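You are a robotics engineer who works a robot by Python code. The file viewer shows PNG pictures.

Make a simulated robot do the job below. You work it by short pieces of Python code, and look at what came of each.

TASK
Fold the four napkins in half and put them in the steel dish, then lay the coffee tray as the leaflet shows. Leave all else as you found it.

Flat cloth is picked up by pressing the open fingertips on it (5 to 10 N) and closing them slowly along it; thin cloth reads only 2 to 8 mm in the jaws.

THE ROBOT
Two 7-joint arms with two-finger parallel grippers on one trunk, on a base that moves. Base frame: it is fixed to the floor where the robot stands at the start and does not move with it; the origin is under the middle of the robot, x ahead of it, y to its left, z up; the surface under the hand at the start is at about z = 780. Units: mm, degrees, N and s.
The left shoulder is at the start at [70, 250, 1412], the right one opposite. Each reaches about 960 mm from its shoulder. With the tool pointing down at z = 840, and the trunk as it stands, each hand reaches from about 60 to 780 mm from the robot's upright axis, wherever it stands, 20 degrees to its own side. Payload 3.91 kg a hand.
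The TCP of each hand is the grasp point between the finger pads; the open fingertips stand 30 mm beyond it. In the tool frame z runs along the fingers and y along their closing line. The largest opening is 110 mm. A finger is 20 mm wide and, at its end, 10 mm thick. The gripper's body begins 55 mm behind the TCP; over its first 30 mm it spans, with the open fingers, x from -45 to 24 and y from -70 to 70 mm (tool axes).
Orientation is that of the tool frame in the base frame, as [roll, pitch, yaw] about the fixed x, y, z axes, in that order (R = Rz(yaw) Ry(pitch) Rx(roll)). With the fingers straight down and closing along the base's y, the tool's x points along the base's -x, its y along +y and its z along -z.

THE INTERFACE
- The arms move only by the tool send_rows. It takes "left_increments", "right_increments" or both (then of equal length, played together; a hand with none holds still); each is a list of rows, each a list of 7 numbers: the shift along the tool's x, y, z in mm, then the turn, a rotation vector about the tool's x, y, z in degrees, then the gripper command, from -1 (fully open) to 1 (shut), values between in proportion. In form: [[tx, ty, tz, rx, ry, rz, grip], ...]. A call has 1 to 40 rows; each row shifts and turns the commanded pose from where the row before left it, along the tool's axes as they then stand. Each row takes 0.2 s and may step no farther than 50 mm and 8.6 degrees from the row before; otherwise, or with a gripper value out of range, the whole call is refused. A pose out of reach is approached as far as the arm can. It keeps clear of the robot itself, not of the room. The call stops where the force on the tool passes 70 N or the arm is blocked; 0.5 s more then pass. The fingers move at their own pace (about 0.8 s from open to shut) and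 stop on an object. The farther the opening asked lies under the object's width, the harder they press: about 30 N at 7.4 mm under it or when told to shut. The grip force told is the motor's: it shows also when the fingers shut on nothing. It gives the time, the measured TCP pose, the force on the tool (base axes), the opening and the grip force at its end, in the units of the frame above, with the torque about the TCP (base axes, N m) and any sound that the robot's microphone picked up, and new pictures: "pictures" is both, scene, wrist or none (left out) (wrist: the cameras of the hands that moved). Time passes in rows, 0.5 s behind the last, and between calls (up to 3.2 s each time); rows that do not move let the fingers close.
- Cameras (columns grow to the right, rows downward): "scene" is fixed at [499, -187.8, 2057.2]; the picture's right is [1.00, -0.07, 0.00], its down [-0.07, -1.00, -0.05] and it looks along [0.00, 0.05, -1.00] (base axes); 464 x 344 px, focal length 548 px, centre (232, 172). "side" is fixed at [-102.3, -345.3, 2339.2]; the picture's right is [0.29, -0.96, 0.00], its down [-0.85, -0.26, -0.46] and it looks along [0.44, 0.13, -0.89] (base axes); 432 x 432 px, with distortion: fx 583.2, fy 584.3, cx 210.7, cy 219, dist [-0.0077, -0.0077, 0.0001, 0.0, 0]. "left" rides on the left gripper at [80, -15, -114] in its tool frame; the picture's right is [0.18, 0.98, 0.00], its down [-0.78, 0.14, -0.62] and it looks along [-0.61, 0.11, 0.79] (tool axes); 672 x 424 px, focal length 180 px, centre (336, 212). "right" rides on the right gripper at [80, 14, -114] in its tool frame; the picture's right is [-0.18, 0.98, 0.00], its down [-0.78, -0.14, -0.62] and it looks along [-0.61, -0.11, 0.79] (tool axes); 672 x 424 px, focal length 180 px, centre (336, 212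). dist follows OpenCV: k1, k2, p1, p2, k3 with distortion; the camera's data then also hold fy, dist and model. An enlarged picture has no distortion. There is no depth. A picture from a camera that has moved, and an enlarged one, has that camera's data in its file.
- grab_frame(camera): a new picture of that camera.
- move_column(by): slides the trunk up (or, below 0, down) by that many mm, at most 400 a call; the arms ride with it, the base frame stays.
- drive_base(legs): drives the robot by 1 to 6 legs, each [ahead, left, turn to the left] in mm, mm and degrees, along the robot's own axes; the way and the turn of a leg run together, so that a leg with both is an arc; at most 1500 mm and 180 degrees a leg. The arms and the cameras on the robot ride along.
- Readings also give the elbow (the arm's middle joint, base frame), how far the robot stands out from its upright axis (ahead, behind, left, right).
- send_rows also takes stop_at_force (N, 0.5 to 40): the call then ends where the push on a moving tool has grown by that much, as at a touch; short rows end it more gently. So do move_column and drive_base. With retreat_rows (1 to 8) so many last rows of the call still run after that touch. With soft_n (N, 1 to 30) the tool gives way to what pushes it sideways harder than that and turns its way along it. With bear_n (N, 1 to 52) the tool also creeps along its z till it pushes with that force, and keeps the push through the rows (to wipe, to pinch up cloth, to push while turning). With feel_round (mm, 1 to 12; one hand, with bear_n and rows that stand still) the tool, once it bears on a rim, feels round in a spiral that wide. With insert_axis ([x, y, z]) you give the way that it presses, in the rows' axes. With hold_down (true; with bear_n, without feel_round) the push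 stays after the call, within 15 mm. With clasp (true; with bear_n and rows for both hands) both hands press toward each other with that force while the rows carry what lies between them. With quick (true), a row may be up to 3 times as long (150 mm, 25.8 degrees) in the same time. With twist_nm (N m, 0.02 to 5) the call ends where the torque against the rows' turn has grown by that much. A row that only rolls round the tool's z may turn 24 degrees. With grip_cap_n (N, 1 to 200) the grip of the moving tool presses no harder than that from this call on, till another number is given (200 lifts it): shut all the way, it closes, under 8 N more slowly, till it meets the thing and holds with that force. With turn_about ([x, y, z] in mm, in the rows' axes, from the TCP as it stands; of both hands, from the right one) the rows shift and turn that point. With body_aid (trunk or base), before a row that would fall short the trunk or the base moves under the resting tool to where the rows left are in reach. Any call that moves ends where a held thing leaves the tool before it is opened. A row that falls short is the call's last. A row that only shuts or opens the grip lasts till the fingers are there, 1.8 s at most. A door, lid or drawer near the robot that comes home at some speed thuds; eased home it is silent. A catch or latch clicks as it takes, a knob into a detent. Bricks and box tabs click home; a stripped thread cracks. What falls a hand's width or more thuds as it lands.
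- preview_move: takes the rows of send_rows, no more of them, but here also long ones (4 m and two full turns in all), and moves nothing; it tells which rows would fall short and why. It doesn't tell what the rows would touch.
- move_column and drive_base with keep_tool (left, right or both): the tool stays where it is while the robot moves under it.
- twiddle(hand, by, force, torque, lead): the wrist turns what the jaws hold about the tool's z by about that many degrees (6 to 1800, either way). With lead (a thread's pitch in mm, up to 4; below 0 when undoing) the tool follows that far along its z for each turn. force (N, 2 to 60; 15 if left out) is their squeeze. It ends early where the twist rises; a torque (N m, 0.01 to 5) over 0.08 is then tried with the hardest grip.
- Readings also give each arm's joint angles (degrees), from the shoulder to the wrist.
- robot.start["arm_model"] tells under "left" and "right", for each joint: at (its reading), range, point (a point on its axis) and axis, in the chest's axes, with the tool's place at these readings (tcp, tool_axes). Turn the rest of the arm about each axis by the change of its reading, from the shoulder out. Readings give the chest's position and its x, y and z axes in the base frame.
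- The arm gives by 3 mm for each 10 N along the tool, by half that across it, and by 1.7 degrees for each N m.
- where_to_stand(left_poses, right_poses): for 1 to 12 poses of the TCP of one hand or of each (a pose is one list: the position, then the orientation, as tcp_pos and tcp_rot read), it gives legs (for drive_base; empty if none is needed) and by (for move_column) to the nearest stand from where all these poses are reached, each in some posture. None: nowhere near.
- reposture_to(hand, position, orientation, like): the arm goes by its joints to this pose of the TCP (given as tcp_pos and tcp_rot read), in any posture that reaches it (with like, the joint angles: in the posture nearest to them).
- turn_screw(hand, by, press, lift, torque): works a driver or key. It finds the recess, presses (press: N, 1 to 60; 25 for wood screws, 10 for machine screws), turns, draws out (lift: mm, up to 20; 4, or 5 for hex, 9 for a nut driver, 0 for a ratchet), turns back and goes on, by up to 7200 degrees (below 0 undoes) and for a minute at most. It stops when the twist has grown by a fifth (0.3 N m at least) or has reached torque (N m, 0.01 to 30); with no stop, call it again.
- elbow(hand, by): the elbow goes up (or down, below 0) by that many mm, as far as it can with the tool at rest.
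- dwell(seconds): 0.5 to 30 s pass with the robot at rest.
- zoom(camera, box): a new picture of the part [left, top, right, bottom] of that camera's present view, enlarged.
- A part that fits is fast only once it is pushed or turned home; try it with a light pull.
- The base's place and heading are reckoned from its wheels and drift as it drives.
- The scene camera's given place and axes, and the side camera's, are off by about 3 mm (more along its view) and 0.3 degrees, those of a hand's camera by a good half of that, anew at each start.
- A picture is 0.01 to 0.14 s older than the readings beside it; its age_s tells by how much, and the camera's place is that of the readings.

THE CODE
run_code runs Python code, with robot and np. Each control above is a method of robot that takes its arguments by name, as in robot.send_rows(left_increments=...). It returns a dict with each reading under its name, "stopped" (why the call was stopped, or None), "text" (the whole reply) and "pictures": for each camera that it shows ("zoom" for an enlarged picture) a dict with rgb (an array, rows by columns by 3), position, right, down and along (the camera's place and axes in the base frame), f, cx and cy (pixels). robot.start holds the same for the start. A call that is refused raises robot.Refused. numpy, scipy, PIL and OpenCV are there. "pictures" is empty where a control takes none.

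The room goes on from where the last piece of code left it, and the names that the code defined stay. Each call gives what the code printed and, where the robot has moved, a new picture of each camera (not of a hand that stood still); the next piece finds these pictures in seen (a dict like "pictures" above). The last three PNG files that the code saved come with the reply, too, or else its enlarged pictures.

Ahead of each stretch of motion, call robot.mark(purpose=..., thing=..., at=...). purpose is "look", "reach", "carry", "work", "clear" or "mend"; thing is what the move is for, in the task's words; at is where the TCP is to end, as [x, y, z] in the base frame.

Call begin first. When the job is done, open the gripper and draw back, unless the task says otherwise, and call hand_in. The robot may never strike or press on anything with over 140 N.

Request:
begin()

```text
The code runs in /workdir/runs/start0.
t: 0.0
left_tcp_pos: [488.8, 113.4, 940.4]
left_tcp_rot: [-179.8, 0.1, -180.0]
left_wrist_force: [0.0, 0.0, 0.0]
left_moment: [0.0, 0.0, 0.0]
left_gripper_width: 110.0
left_grip_force: 0.1
left_joint angles: [26.0, 23.1, -49.7, 101.6, 34.8, -100.1, 51.1]
left_elbow: [246.0, 392.7, 1081.0]
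right_tcp_pos: [432.3, -247.6, 947.5]
right_tcp_rot: [179.8, -0.1, -179.7]
right_wrist_force: [0.0, 0.0, 0.0]
right_moment: [0.0, 0.0, 0.0]
right_gripper_width: 110.0
right_grip_force: 0.0
right_joint angles: [24.4, 47.7, -54.0, 114.4, -133.0, 88.6, -127.1]
right_elbow: [196.9, -535.0, 1161.1]
trunk travel left (down, up): [-847.0, 93.0]
robot x, y, heading: [-2.8, -3.0, -0.3]
stands out: [540.0, 290.0, 480.0, 620.0]
chest position: [4.3, -1.0, 1411.3]
chest axes: [[1.0, 0.0, -0.0029], [0.0, 1.0, 0.0006], [0.0029, -0.0006, 1.0]]
at 0 s; pictures: scene, right, left, side
```

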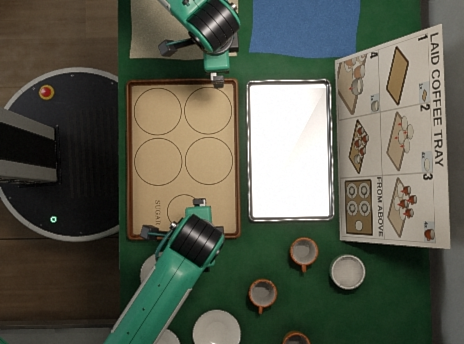

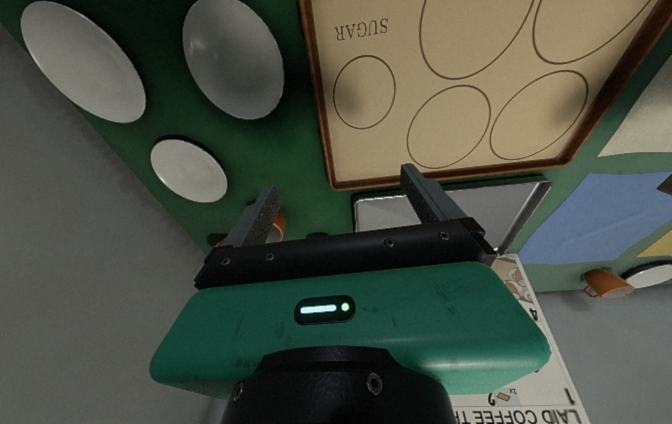

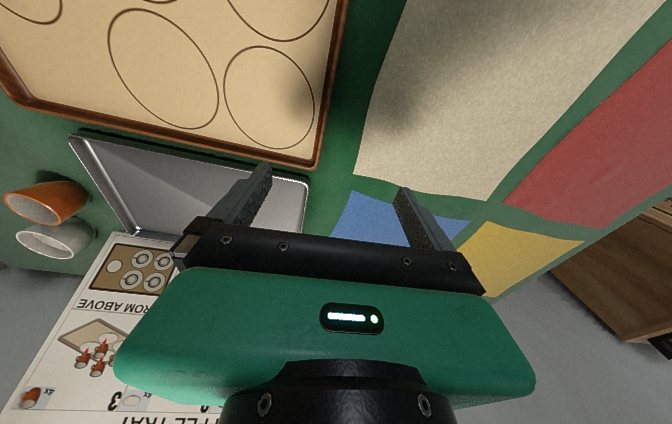

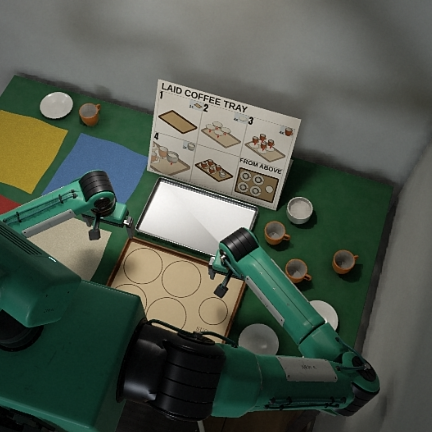

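```python
from PIL import Image
import cv2
print(robot.start.keys())
print(robot.start['pictures'].keys())
def save(p,name,scale=1):
    im=Image.fromarray(p['rgb'] if isinstance(p,dict) else p)
    if scale!=1: im=im.resize((int(im.width*scale),int(im.height*scale)),Image.LANCZOS)
    im.save(name)
r=robot.zoom(camera='side',box=[140,70,315,215])
print(r['text'])
z1=r['pictures']['zoom'];save(z1,'z1.png')
r=robot.zoom(camera='scene',box=[325,40,464,255])
z2=r['pictures']['zoom'];save(np.rot90(z2['rgb']).copy(),'z2.png')
print({k:v for k,v in z2.items() if k!='rgb'}, z2['rgb'].shape)
print(robot.start['arm_model'])
```

```text
dict_keys(['stopped', 'text', 't', 'left_tcp_pos', 'left_tcp_rot', 'left_wrist_force', 'left_moment', 'left_gripper_width', 'left_grip_force', 'left_joint angles', 'left_elbow', 'right_tcp_pos', 'right_tcp_rot', 'right_wrist_force', 'right_moment', 'right_gripper_width', 'right_grip_force', 'right_joint angles', 'right_elbow', 'trunk travel left (down, up)', 'robot x, y, heading', 'stands out', 'chest position', 'chest axes', 'pictures', 'arm_model'])
dict_keys(['scene', 'right', 'left', 'side'])
2.47 times; it has an f, cx and cy of its own
{'position': array([ 499. , -187.8, 2057.2]), 'right': array([ 0.9975, -0.0713,  0.    ]), 'down': array([-0.0712, -0.9962, -0.0506]), 'along': array([ 0.0036,  0.0504, -0.9987]), 'f': 877.1, 'cx': 92.8, 'cy': 211.2, 'age_s': 0.039} (344, 464, 3)
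{'left': {'at': [26.0, 23.09, -49.65, 101.56, 34.78, -100.08, 51.14], 'range': [[-66.0, 170.0], [-23.0, 147.0], [-147.0, 147.0], [2.0, 144.0], [-164.0, 164.0], [-115.0, 115.0], [-172.0, 172.0]], 'point': [[65.8, 175.3, 0.4], [65.8, 250.9, 0.4], [114.5, 297.9, -98.7], [242.4, 393.5, -329.6], [326.2, 307.7, -324.1], [481.5, 115.2, -278.1], [481.9, 115.0, -333.1]], 'axis': [[0.0, -1.0, 0.0006], [0.8975, 0.0003, 0.441], [-0.4057, -0.3916, 0.8259], [-0.5721, -0.5959, -0.5635], [-0.6171, 0.7654, -0.1829], [-0.7781, -0.6281, -0.0033], [-0.0075, 0.0041, 1.0]], 'slides': [False, False, False, False, False, False, False], 'tcp': [482.9, 114.4, -468.1], 'tool_axes': [[-1.0, -0.0008, -0.0075], [-0.0008, 1.0, -0.0041], [0.0075, -0.0041, -1.0]]}, 'right': {'at': [24.4, 47.74, -53.98, 114.44, -133.03, 88.6, -127.07], 'range': [[-66.0, 170.0], [-23.0, 147.0], [-147.0, 147.0], [2.0, 144.0], [-164.0, 164.0], [-115.0, 115.0], [-172.0, 172.0]], 'point': [[65.8, -173.5, 0.6], [65.8, -249.1, 0.7], [99.4, -338.0, -72.7], [193.4, -534.4, -249.8], [275.7, -448.5, -265.8], [426.2, -246.9, -271.0], [426.4, -246.8, -326.0]], 'axis': [[0.0, -1.0, 0.0006], [-0.9095, -0.0003, -0.4158], [0.2796, -0.7404, -0.6112], [0.5546, -0.3951, 0.7324], [0.5979, 0.8013, -0.0204], [-0.8015, 0.5979, -0.0022], [0.0041, 0.0019, -1.0]], 'slides': [False, False, False, False, False, False, False], 'tcp': [426.9, -246.5, -461.0], 'tool_axes': [[-1.0, -0.0061, -0.0041], [-0.0061, 1.0, 0.0019], [0.0041, 0.0019, -1.0]]}}
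at 0 s; pictures: z1.png, z2.png
```

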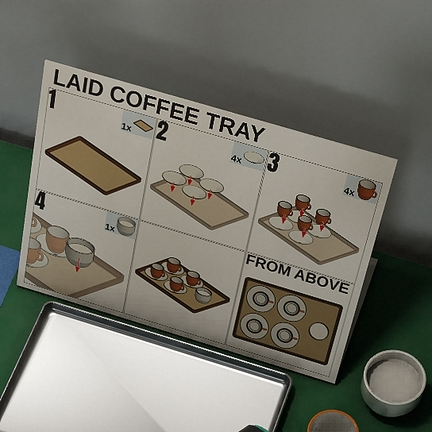

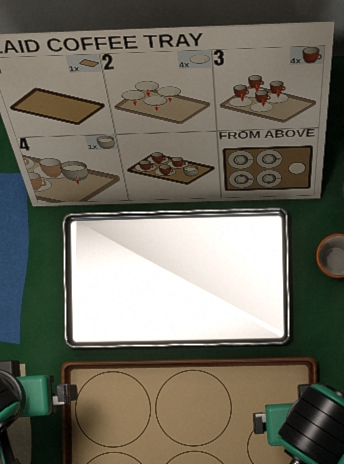

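```python
r=robot.zoom(camera='side',box=[228,160,292,210]); save(r['pictures']['zoom'],'z1.png',2)
r=robot.zoom(camera='side',box=[238,115,300,177]); save(r['pictures']['zoom'],'z2.png',2)
r=robot.zoom(camera='side',box=[145,125,240,200]); save(r['pictures']['zoom'],'z3.png',2)
```

```text
at 0 s; pictures: z1.png, z2.png, z3.png
```

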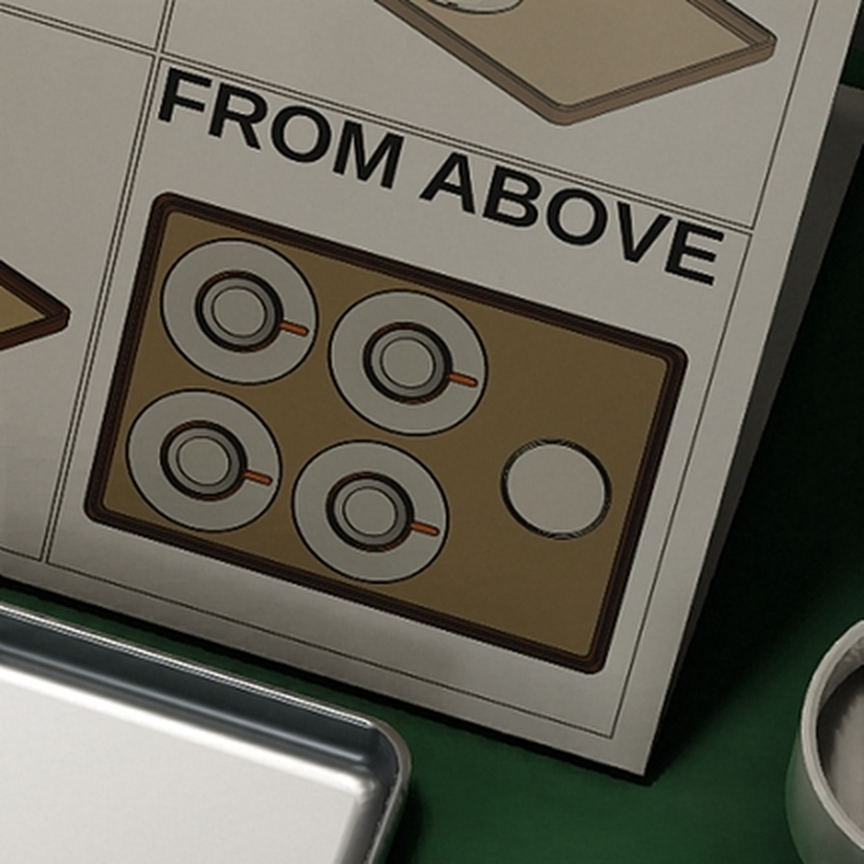

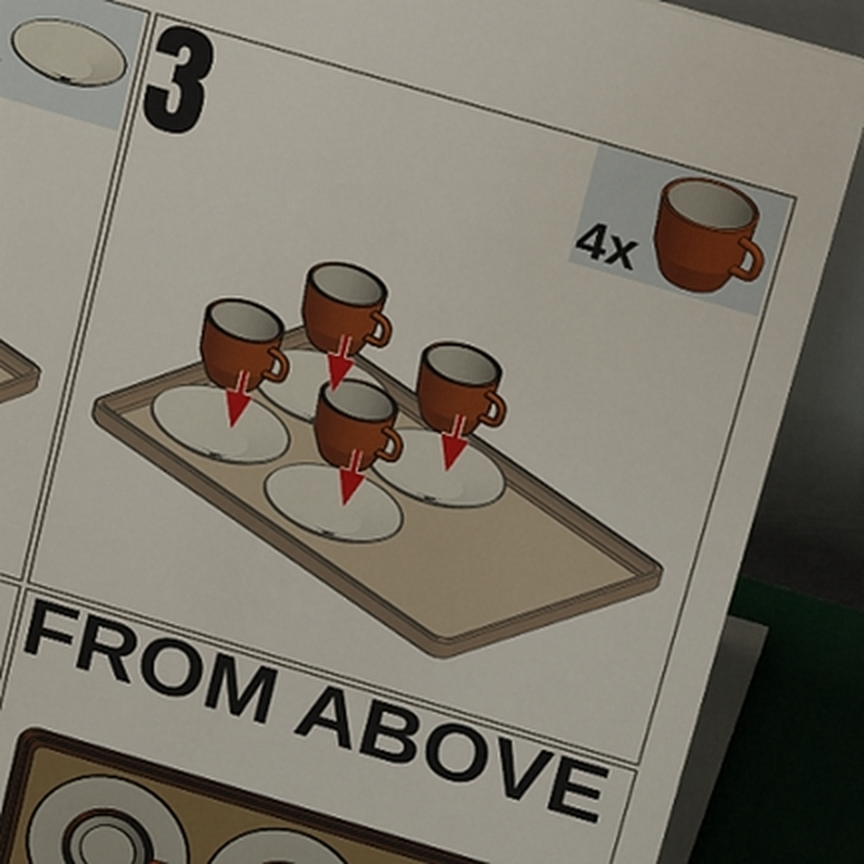

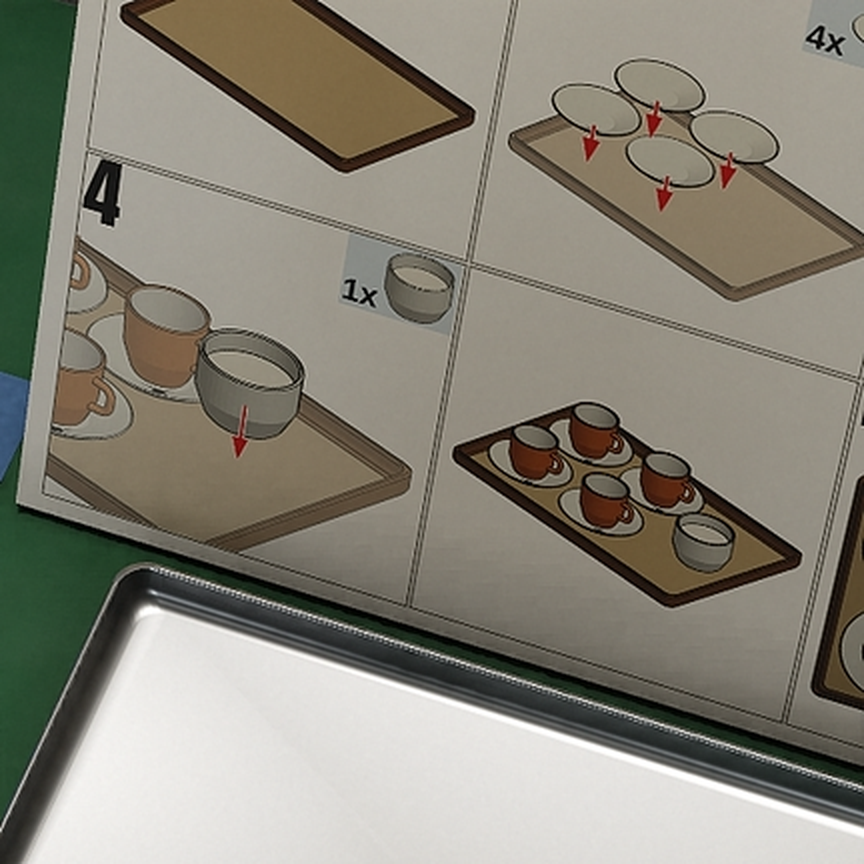

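```python
from scipy.spatial.transform import Rotation as Rot
def proj(cam,P):
    P=np.asarray(P,float); d=P-np.asarray(cam['position'])
    x=d@np.asarray(cam['right']);y=d@np.asarray(cam['down']);z=d@np.asarray(cam['along'])
    u=x/z;v=y/z
    if 'dist' in cam and cam['dist'] is not None:
        k1,k2,p1,p2,k3=cam['dist'];r2=u*u+v*v
        s=1+k1*r2+k2*r2*r2+k3*r2**3
        u,v=u*s+2*p1*u*v+p2*(r2+2*u*u),v*s+p1*(r2+2*v*v)+2*p2*u*v
    return np.stack([cam['cx']+cam['f']*u,cam['cy']+cam.get('fy',cam['f'])*v],-1),z
def ray(cam,u,v):
    a=(u-cam['cx'])/cam['f'];b=(v-cam['cy'])/cam.get('fy',cam['f'])
    if 'dist' in cam and cam['dist'] is not None:
        k1,k2,p1,p2,k3=cam['dist'];a0,b0=a,b
        for i in range(8):
            r2=a*a+b*b;s=1+k1*r2+k2*r2*r2+k3*r2**3
            a=(a0-(2*p1*a*b+p2*(r2+2*a*a)))/s;b=(b0-(p1*(r2+2*b*b)+2*p2*a*b))/s
    return np.asarray(cam['along'])+a*np.asarray(cam['right'])+b*np.asarray(cam['down'])
def back(cam,u,v,z):
    d=ray(cam,u,v);p=np.asarray(cam['position']);return p+d*(z-p[2])/d[2]
def ortho(cams,xr,yr,z,s=1.0,grid=50):
    # picture: up = +x, left = +y ; s px per mm
    if isinstance(cams,dict): cams=[cams]
    xs=xr[1]-(np.arange(int((xr[1]-xr[0])*s))+.5)/s; ys=yr[1]-(np.arange(int((yr[1]-yr[0])*s))+.5)/s
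    X,Y=np.meshgrid(xs,ys,indexing='ij');P=np.stack([X,Y,np.full_like(X,z)],-1)
    out=np.zeros(X.shape+(3,),np.uint8)
    for cam in cams:
        uv,d=proj(cam,P);uv=(uv-0.5).astype(np.float32);h,w=cam['rgb'].shape[:2]
        im=cv2.remap(np.ascontiguousarray(cam['rgb']),uv[...,0],uv[...,1],cv2.INTER_CUBIC,borderMode=cv2.BORDER_REPLICATE)
        m=(d>0)&(uv[...,0]>=-.5)&(uv[...,0]<w-.5)&(uv[...,1]>=-.5)&(uv[...,1]<h-.5)
        out[m]=im[m]
    if grid:
        o=out.copy()
        for x in range(int(np.ceil(xr[0]/grid))*grid,int(xr[1])+1,grid):
            r=int((xr[1]-x)*s);cv2.line(o,(0,r),(o.shape[1],r),(0,255,255),1)
        for y in range(int(np.ceil(yr[0]/grid))*grid,int(yr[1])+1,grid):
            c=int((yr[1]-y)*s);cv2.line(o,(c,0),(c,o.shape[0]),(0,255,255),1)
        out=cv2.addWeighted(out,.72,o,.28,0)
        for x in range(int(np.ceil(xr[0]/grid))*grid,int(xr[1])+1,grid):
            cv2.putText(out,str(x),(2,int((xr[1]-x)*s)-2),0,.38,(255,255,0),1)
        for y in range(int(np.ceil(yr[0]/grid))*grid,int(yr[1])+1,grid):
            cv2.putText(out,str(y),(int((yr[1]-y)*s)+2,10),0,.38,(255,255,0),1)
    return out
def tiles(camera,box,nx,ny):
    l,t,r_,b=box;out=[]
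    for i in range(nx):
        for j in range(ny):
            bx=[l+(r_-l)*i/nx-2,t+(b-t)*j/ny-2,l+(r_-l)*(i+1)/nx+2,t+(b-t)*(j+1)/ny+2]
            W,H={'scene':(464,344),'side':(432,432)}.get(camera,(672,424))
            bx=[int(max(0,bx[0])),int(max(0,bx[1])),int(min(W,bx[2])),int(min(H,bx[3]))]
            out.append(robot.zoom(camera=camera,box=bx)['pictures']['zoom'])
    return out
S0=robot.start['pictures']
print({k:v for k,v in S0['side'].items() if k!='rgb'})
sd=tiles('side',[0,50,432,432],4,4)
sc=tiles('scene',[100,0,464,344],3,4)
save(ortho(sd,(150,1050),(-800,800),780,1.0,100),'o1.png')
save(ortho(sc,(150,1050),(-600,300),780,1.2,50),'o2.png')
```

```text
{'position': array([-102.3, -345.3, 2339.2]), 'right': array([ 0.2873, -0.9578,  0.    ]), 'down': array([-0.8509, -0.2552, -0.4592]), 'along': array([ 0.4398,  0.1319, -0.8883]), 'f': 583.2, 'cx': 210.7, 'cy': 219.0, 'fy': 584.3, 'dist': array([-0.0077, -0.0077,  0.0001,  0.    ,  0.    ]), 'model': 'radial', 'age_s': 0.046}
at 0 s; pictures: o1.png, o2.png
```

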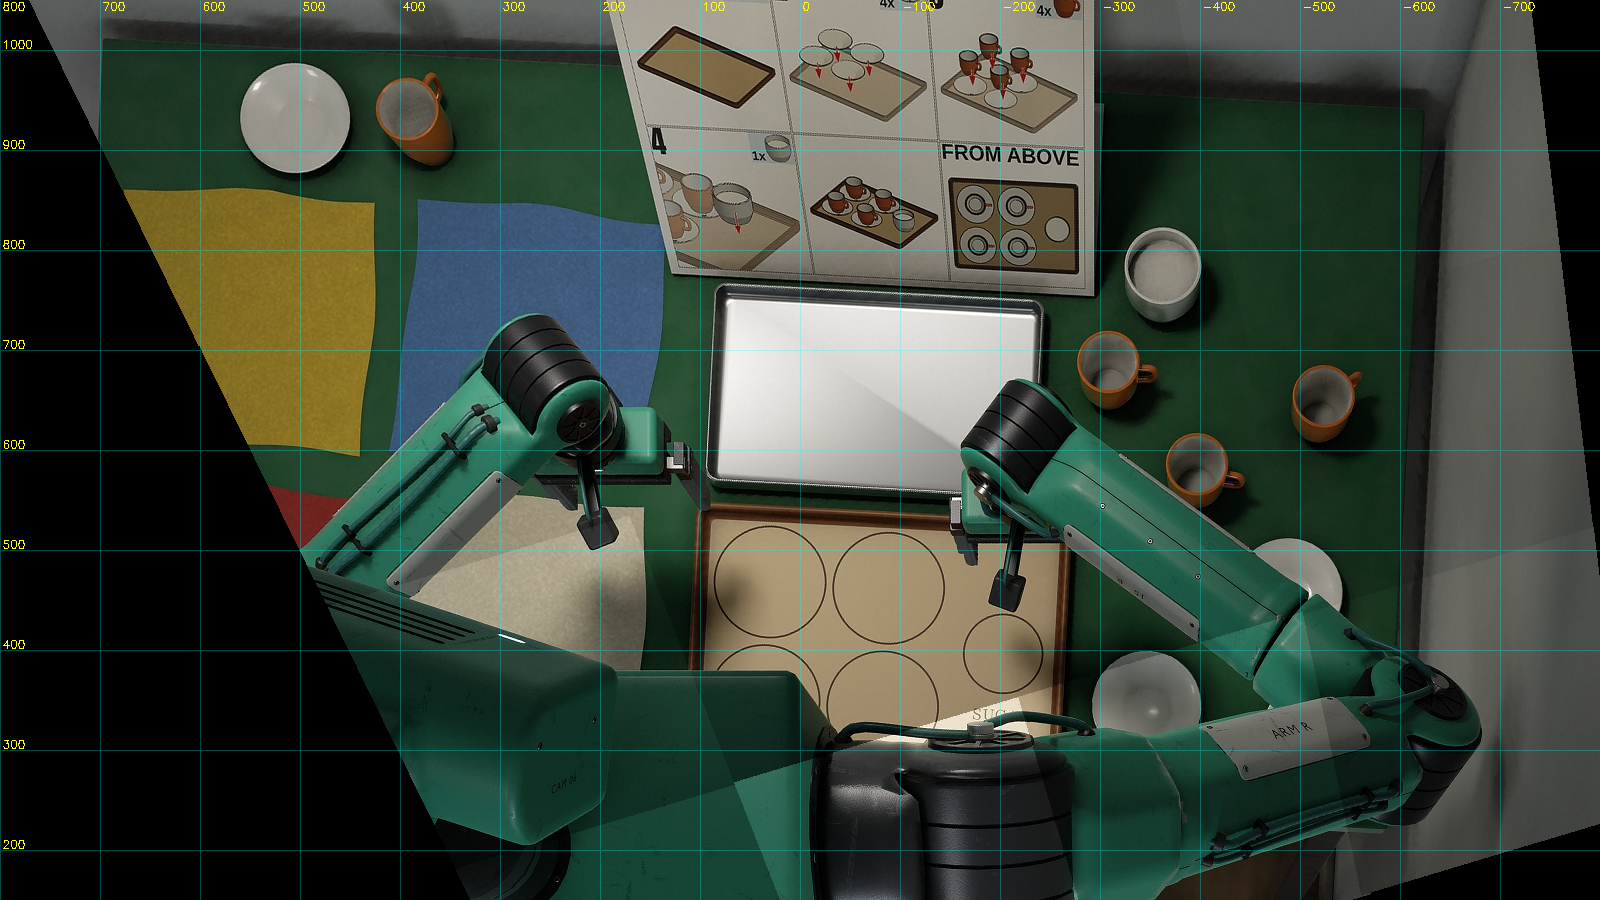

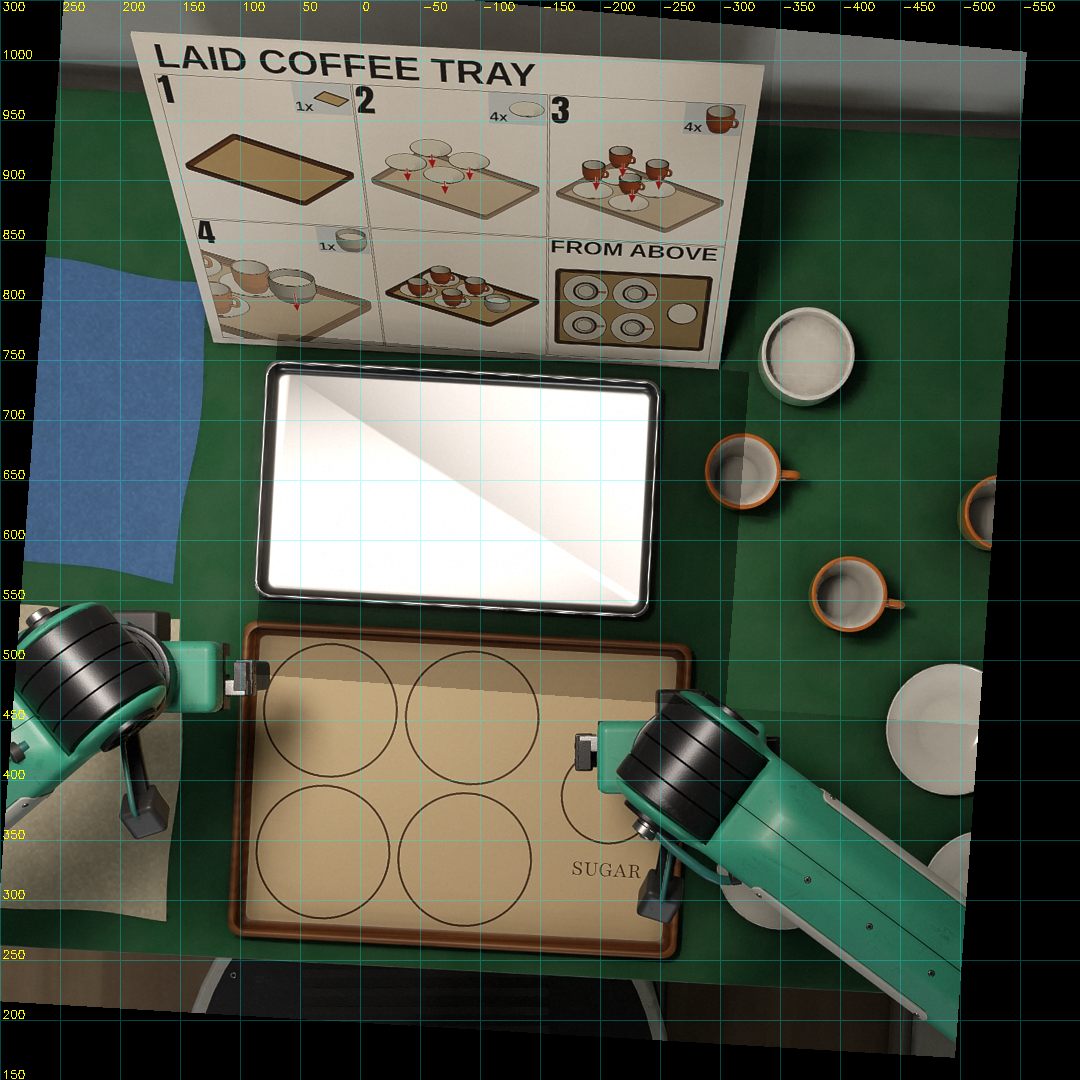

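```python
L0=tiles('left',[0,0,672,424],5,4)
R0=tiles('right',[0,0,672,424],5,4)
save(ortho(L0,(150,1050),(-400,800),780,1.2,50),'o1.png')
save(ortho(R0,(150,1050),(-700,500),780,1.2,50),'o2.png')
r=robot.zoom(camera='left',box=[420,150,672,380]); save(r['pictures']['zoom'],'z3.png',2)
```

```text
at 0 s; pictures: o1.png, o2.png, z3.png
```

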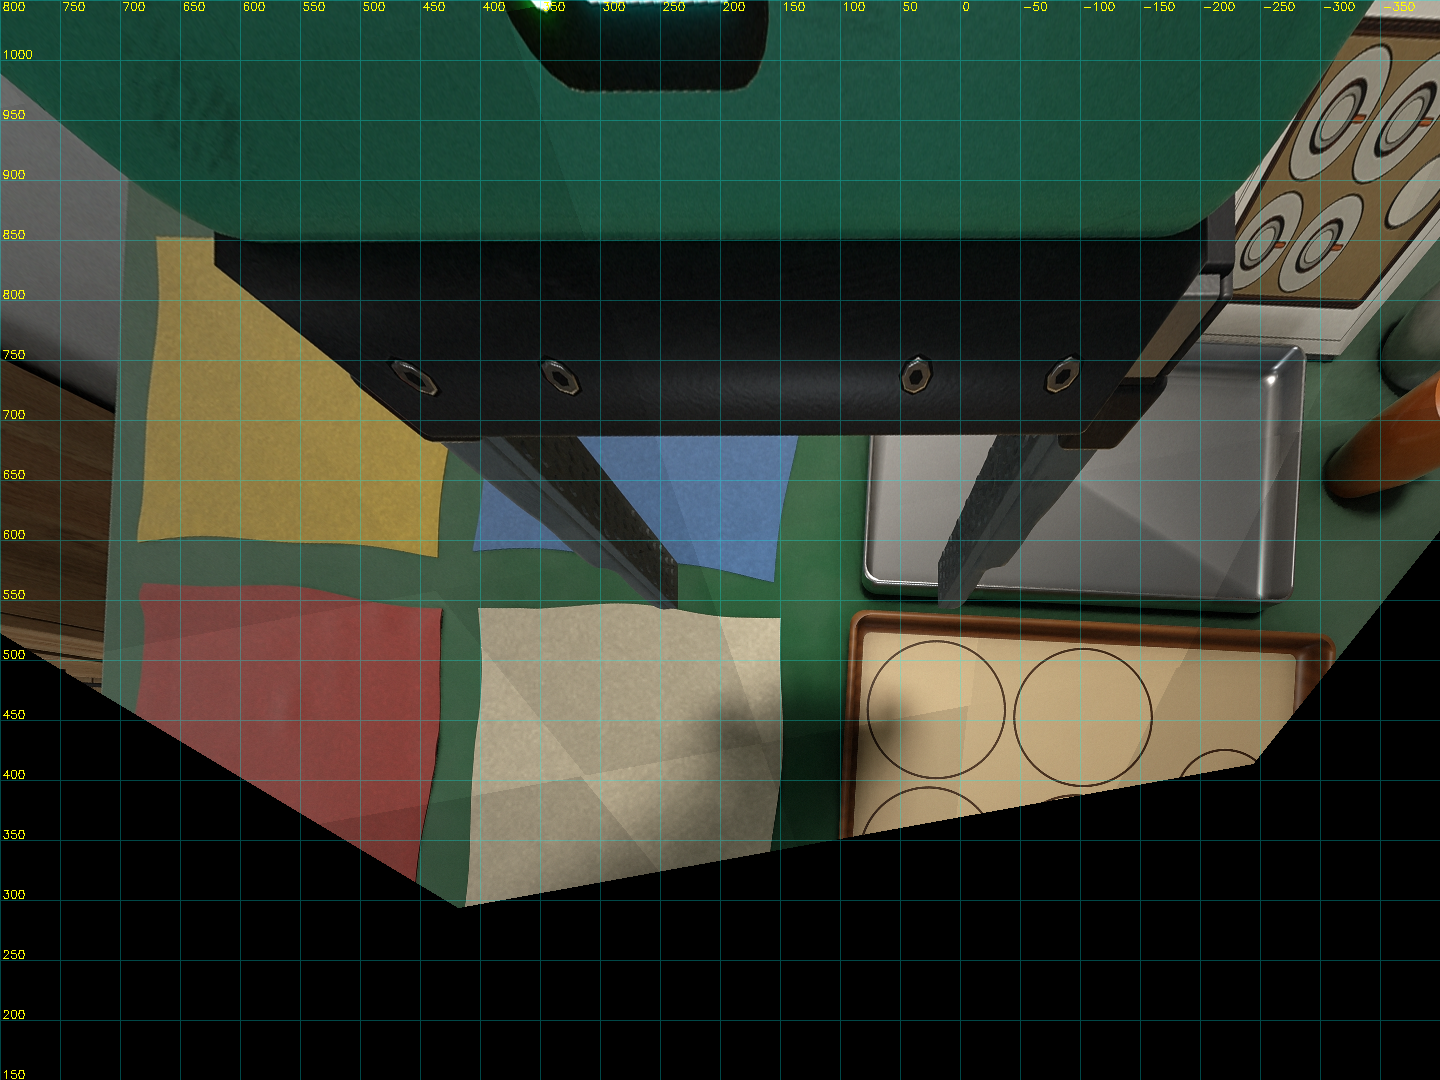

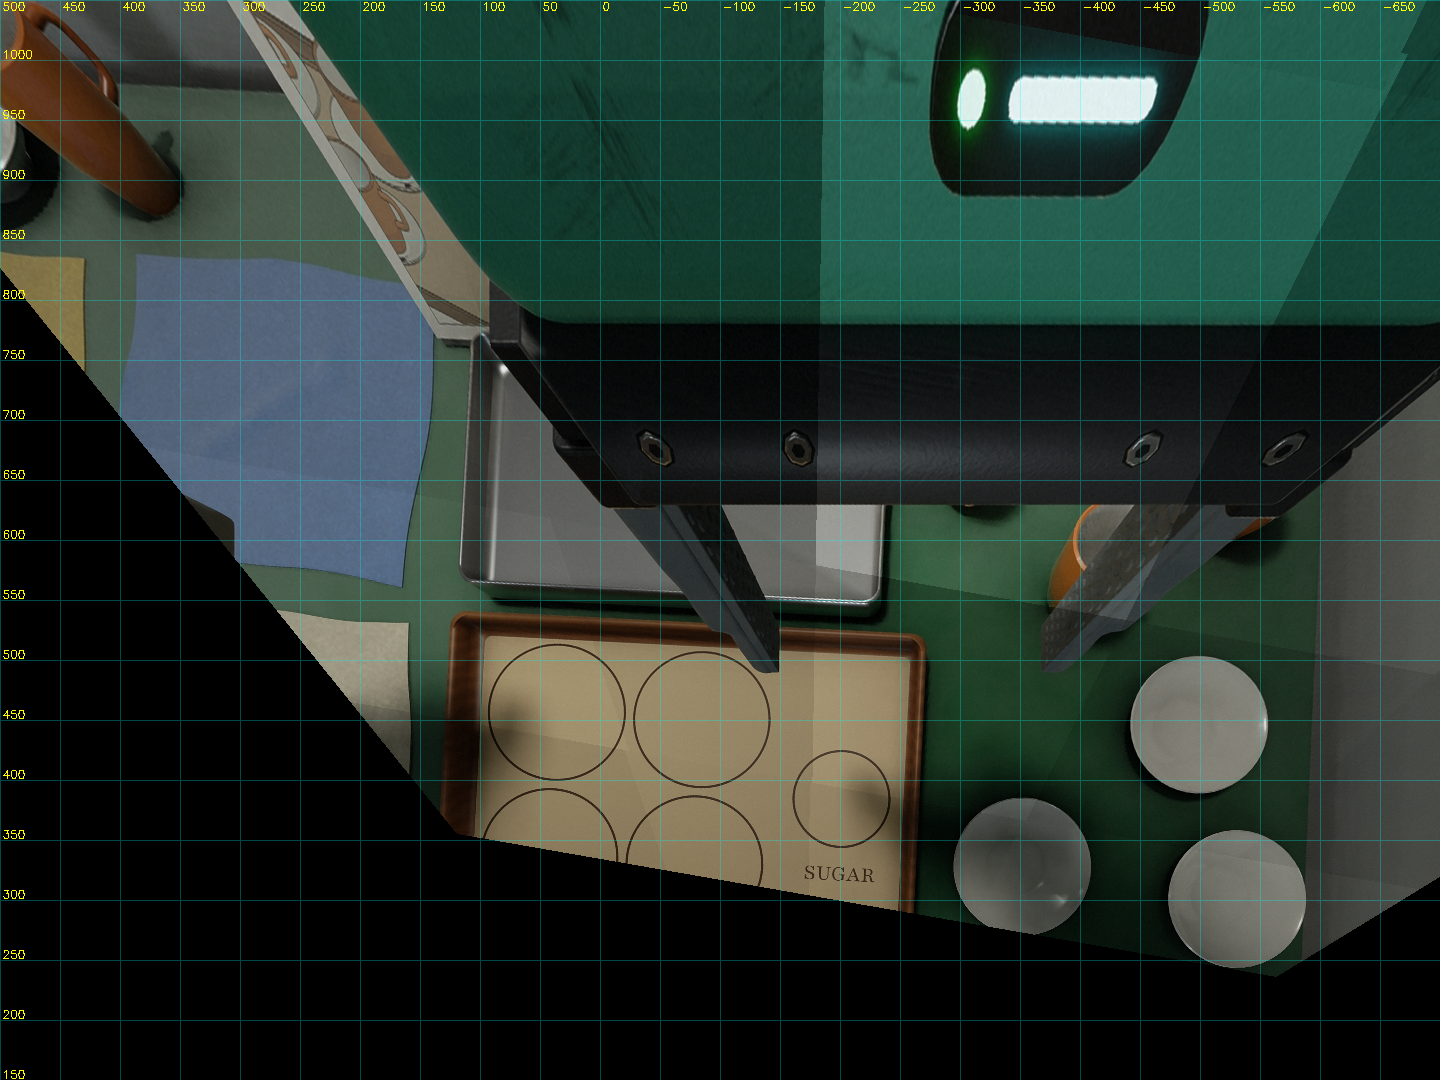

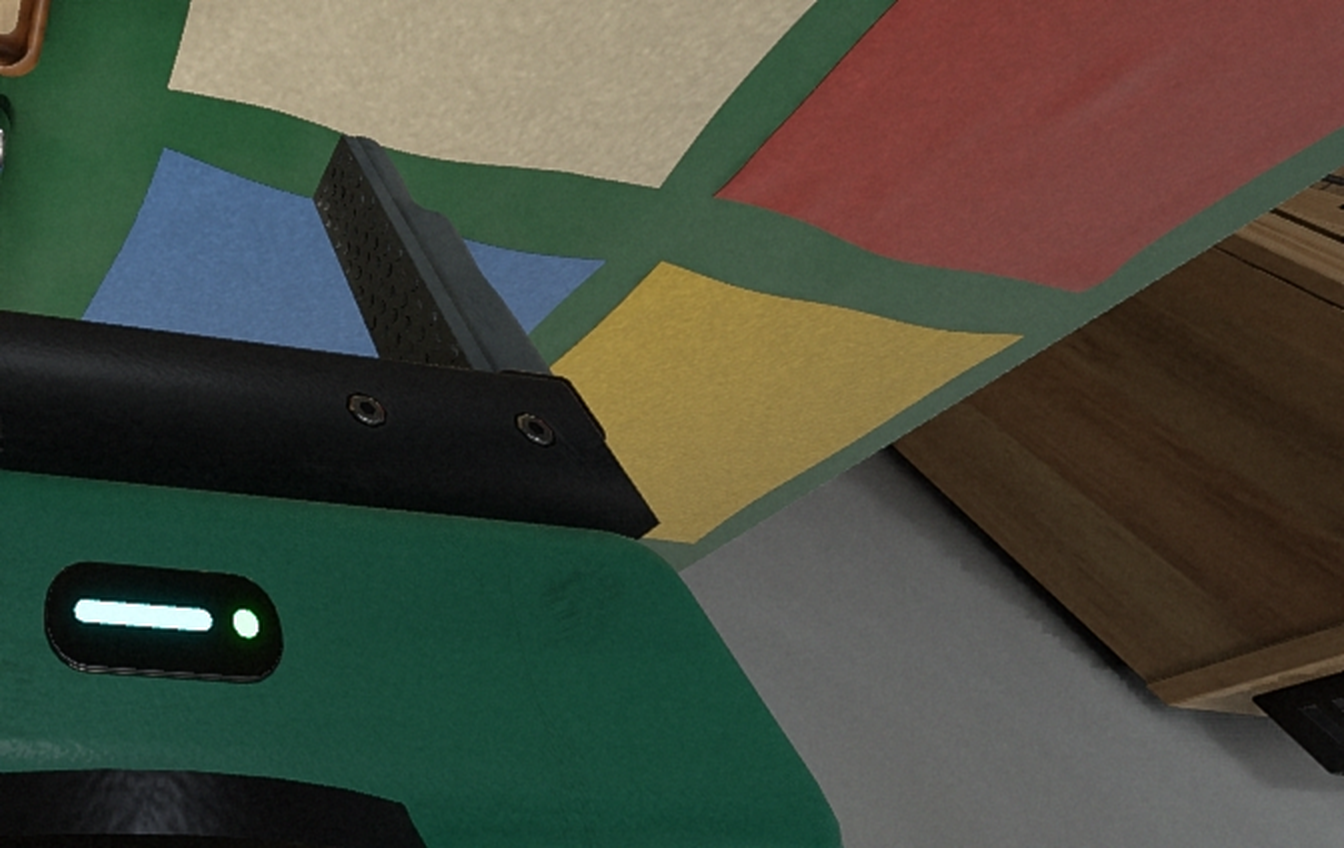

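```python
r=robot.zoom(camera='side',box=[280,280,432,432]); zs=r['pictures']['zoom']; save(np.clip((zs['rgb']/255.)**0.6*255,0,255).astype(np.uint8),'z1.png',2)
r=robot.zoom(camera='scene',box=[0,172,232,344]); zc=r['pictures']['zoom']; save(np.clip((zc['rgb']/255.)**0.6*255,0,255).astype(np.uint8),'z2.png',2)
r=robot.zoom(camera='scene',box=[0,0,232,172]); zc2=r['pictures']['zoom']; save(np.clip((zc2['rgb']/255.)**0.6*255,0,255).astype(np.uint8),'z3.png',2)
cl=S0['left']
for uv in [(552,270),(637,343),(672,325)]:
    d=ray(cl,*uv);p=cl['position']
    for X in (1030,1060,1100): print(uv,X,(p+d*(X-p[0])/d[0]).round())
```

```text
(552, 270) 1030 [1030. 1391.  476.]
(552, 270) 1060 [1060. 1453.  448.]
(552, 270) 1100 [1100. 1536.  411.]
(637, 343) 1030 [1030. 1422.  805.]
(637, 343) 1060 [1060. 1486.  793.]
(637, 343) 1100 [1100. 1571.  777.]
(672, 325) 1030 [1030. 1763.  718.]
(672, 325) 1060 [1060. 1843.  701.]
(672, 325) 1100 [1100. 1950.  680.]
at 0 s; pictures: z1.png, z2.png, z3.png
```

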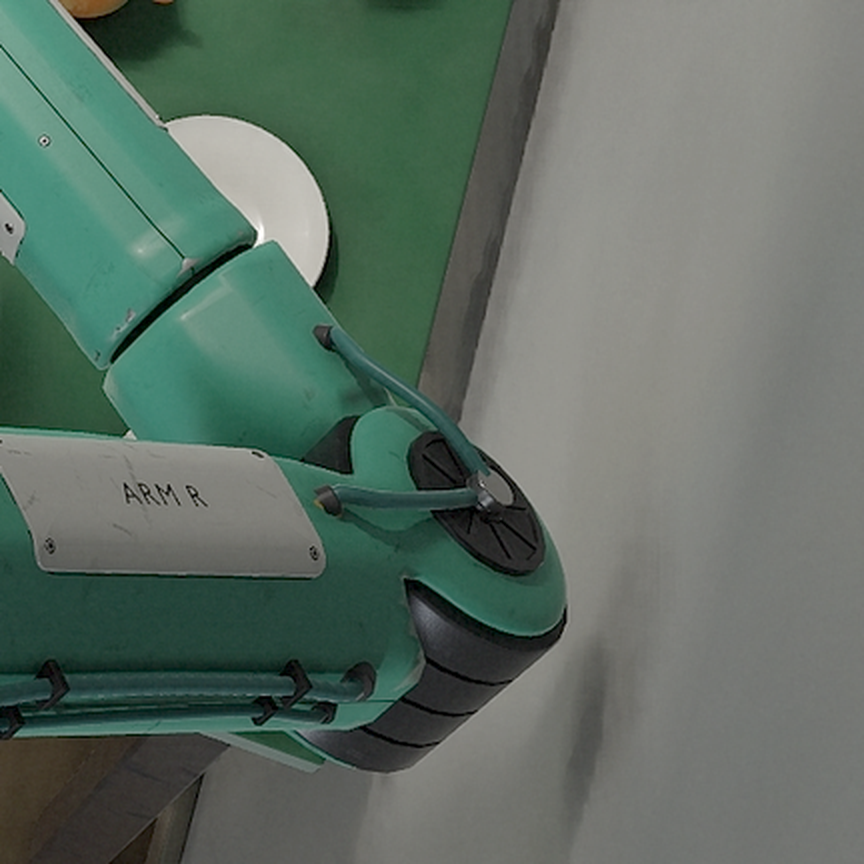

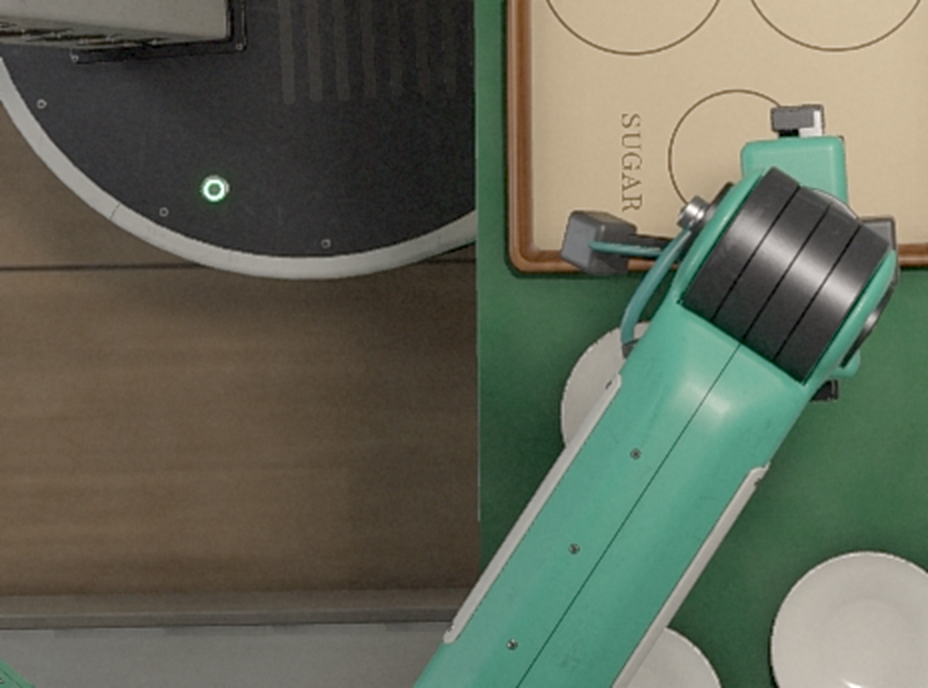

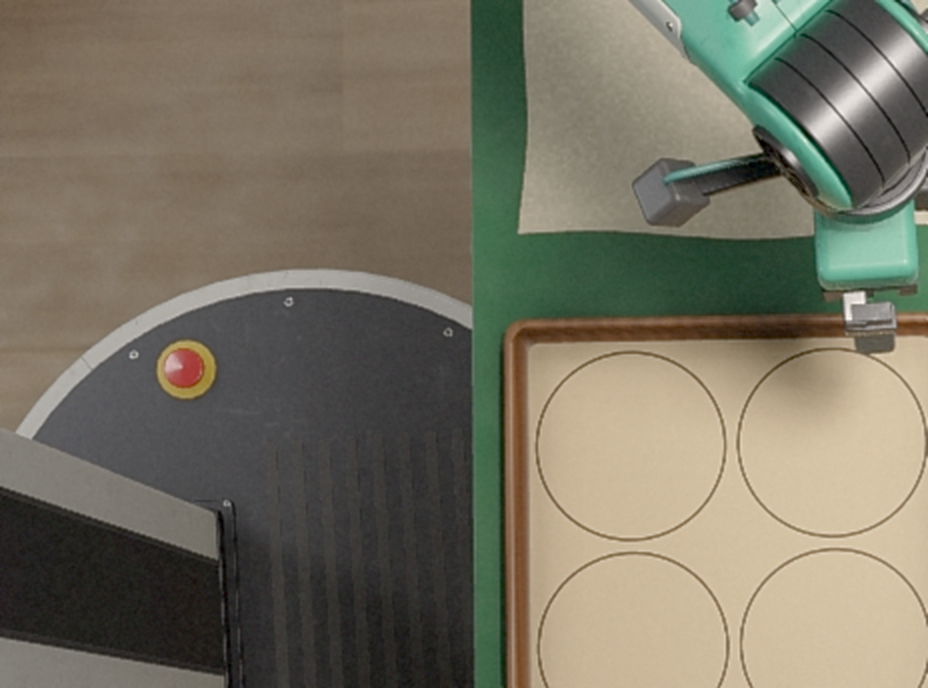

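```python
for uv in [(10,592),(440,590)]: print('floor/skirt',back(zc,uv[0]/2,uv[1]/2,0).round())
for uv in [(10,628),(430,626)]: print('skirt top',back(zc,uv[0]/2,uv[1]/2,90).round())
for uv in [(477,500),(474,10)]: print('table edge',back(zc,uv[0]/2,uv[1]/2,780).round())
print('table edge',back(zc2,470/2,10/2,780).round())
print('col',back(zc,245/2,50/2,280).round(),back(zc2,235/2,500/2,280).round())
print('base',back(zc,310/2,277/2,250).round(),back(zc2,310/2,270/2,250).round())
print(back(zs,320/2,770/2,780).round(),back(zs,513/2,0,780).round(),back(zs,420/2,395/2,780).round())
print(back(zs,205/2,770/2,90).round(),back(zs,182/2,860/2,90).round())
r=robot.zoom(camera='right',box=[570,245,672,310]); za=r['pictures']['zoom']; save(np.clip((za['rgb'][::-1,::-1]/255.)**0.7*255,0,255).astype(np.uint8),'z1.png',2)
r=robot.zoom(camera='left',box=[0,170,130,270]); zb=r['pictures']['zoom']; save(np.clip((zb['rgb'][::-1,::-1]/255.)**0.7*255,0,255).astype(np.uint8),'z2.png',2)
r=robot.zoom(camera='side',box=[34,72,110,140]); zd=r['pictures']['zoom']; save(zd,'z3.png',2)
```

```text
floor/skirt [-381. -571.    0.]
floor/skirt [  16. -598.    0.]
skirt top [-344. -586.   90.]
skirt top [  27. -611.   90.]
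table edge [ 224. -393.  780.]
table edge [ 239. -110.  780.]
table edge [262. 297. 780.]
col [-50. -99. 280.] [-47.  95. 280.]
base [ -16. -287.  250.] [ 17. 288. 250.]
[ 219. -586.  780.] [ 614. -607.  780.] [ 401. -598.  780.]
[ 339. -620.   90.] [ 280. -618.   90.]
at 0 s; pictures: z1.png, z2.png, z3.png
```

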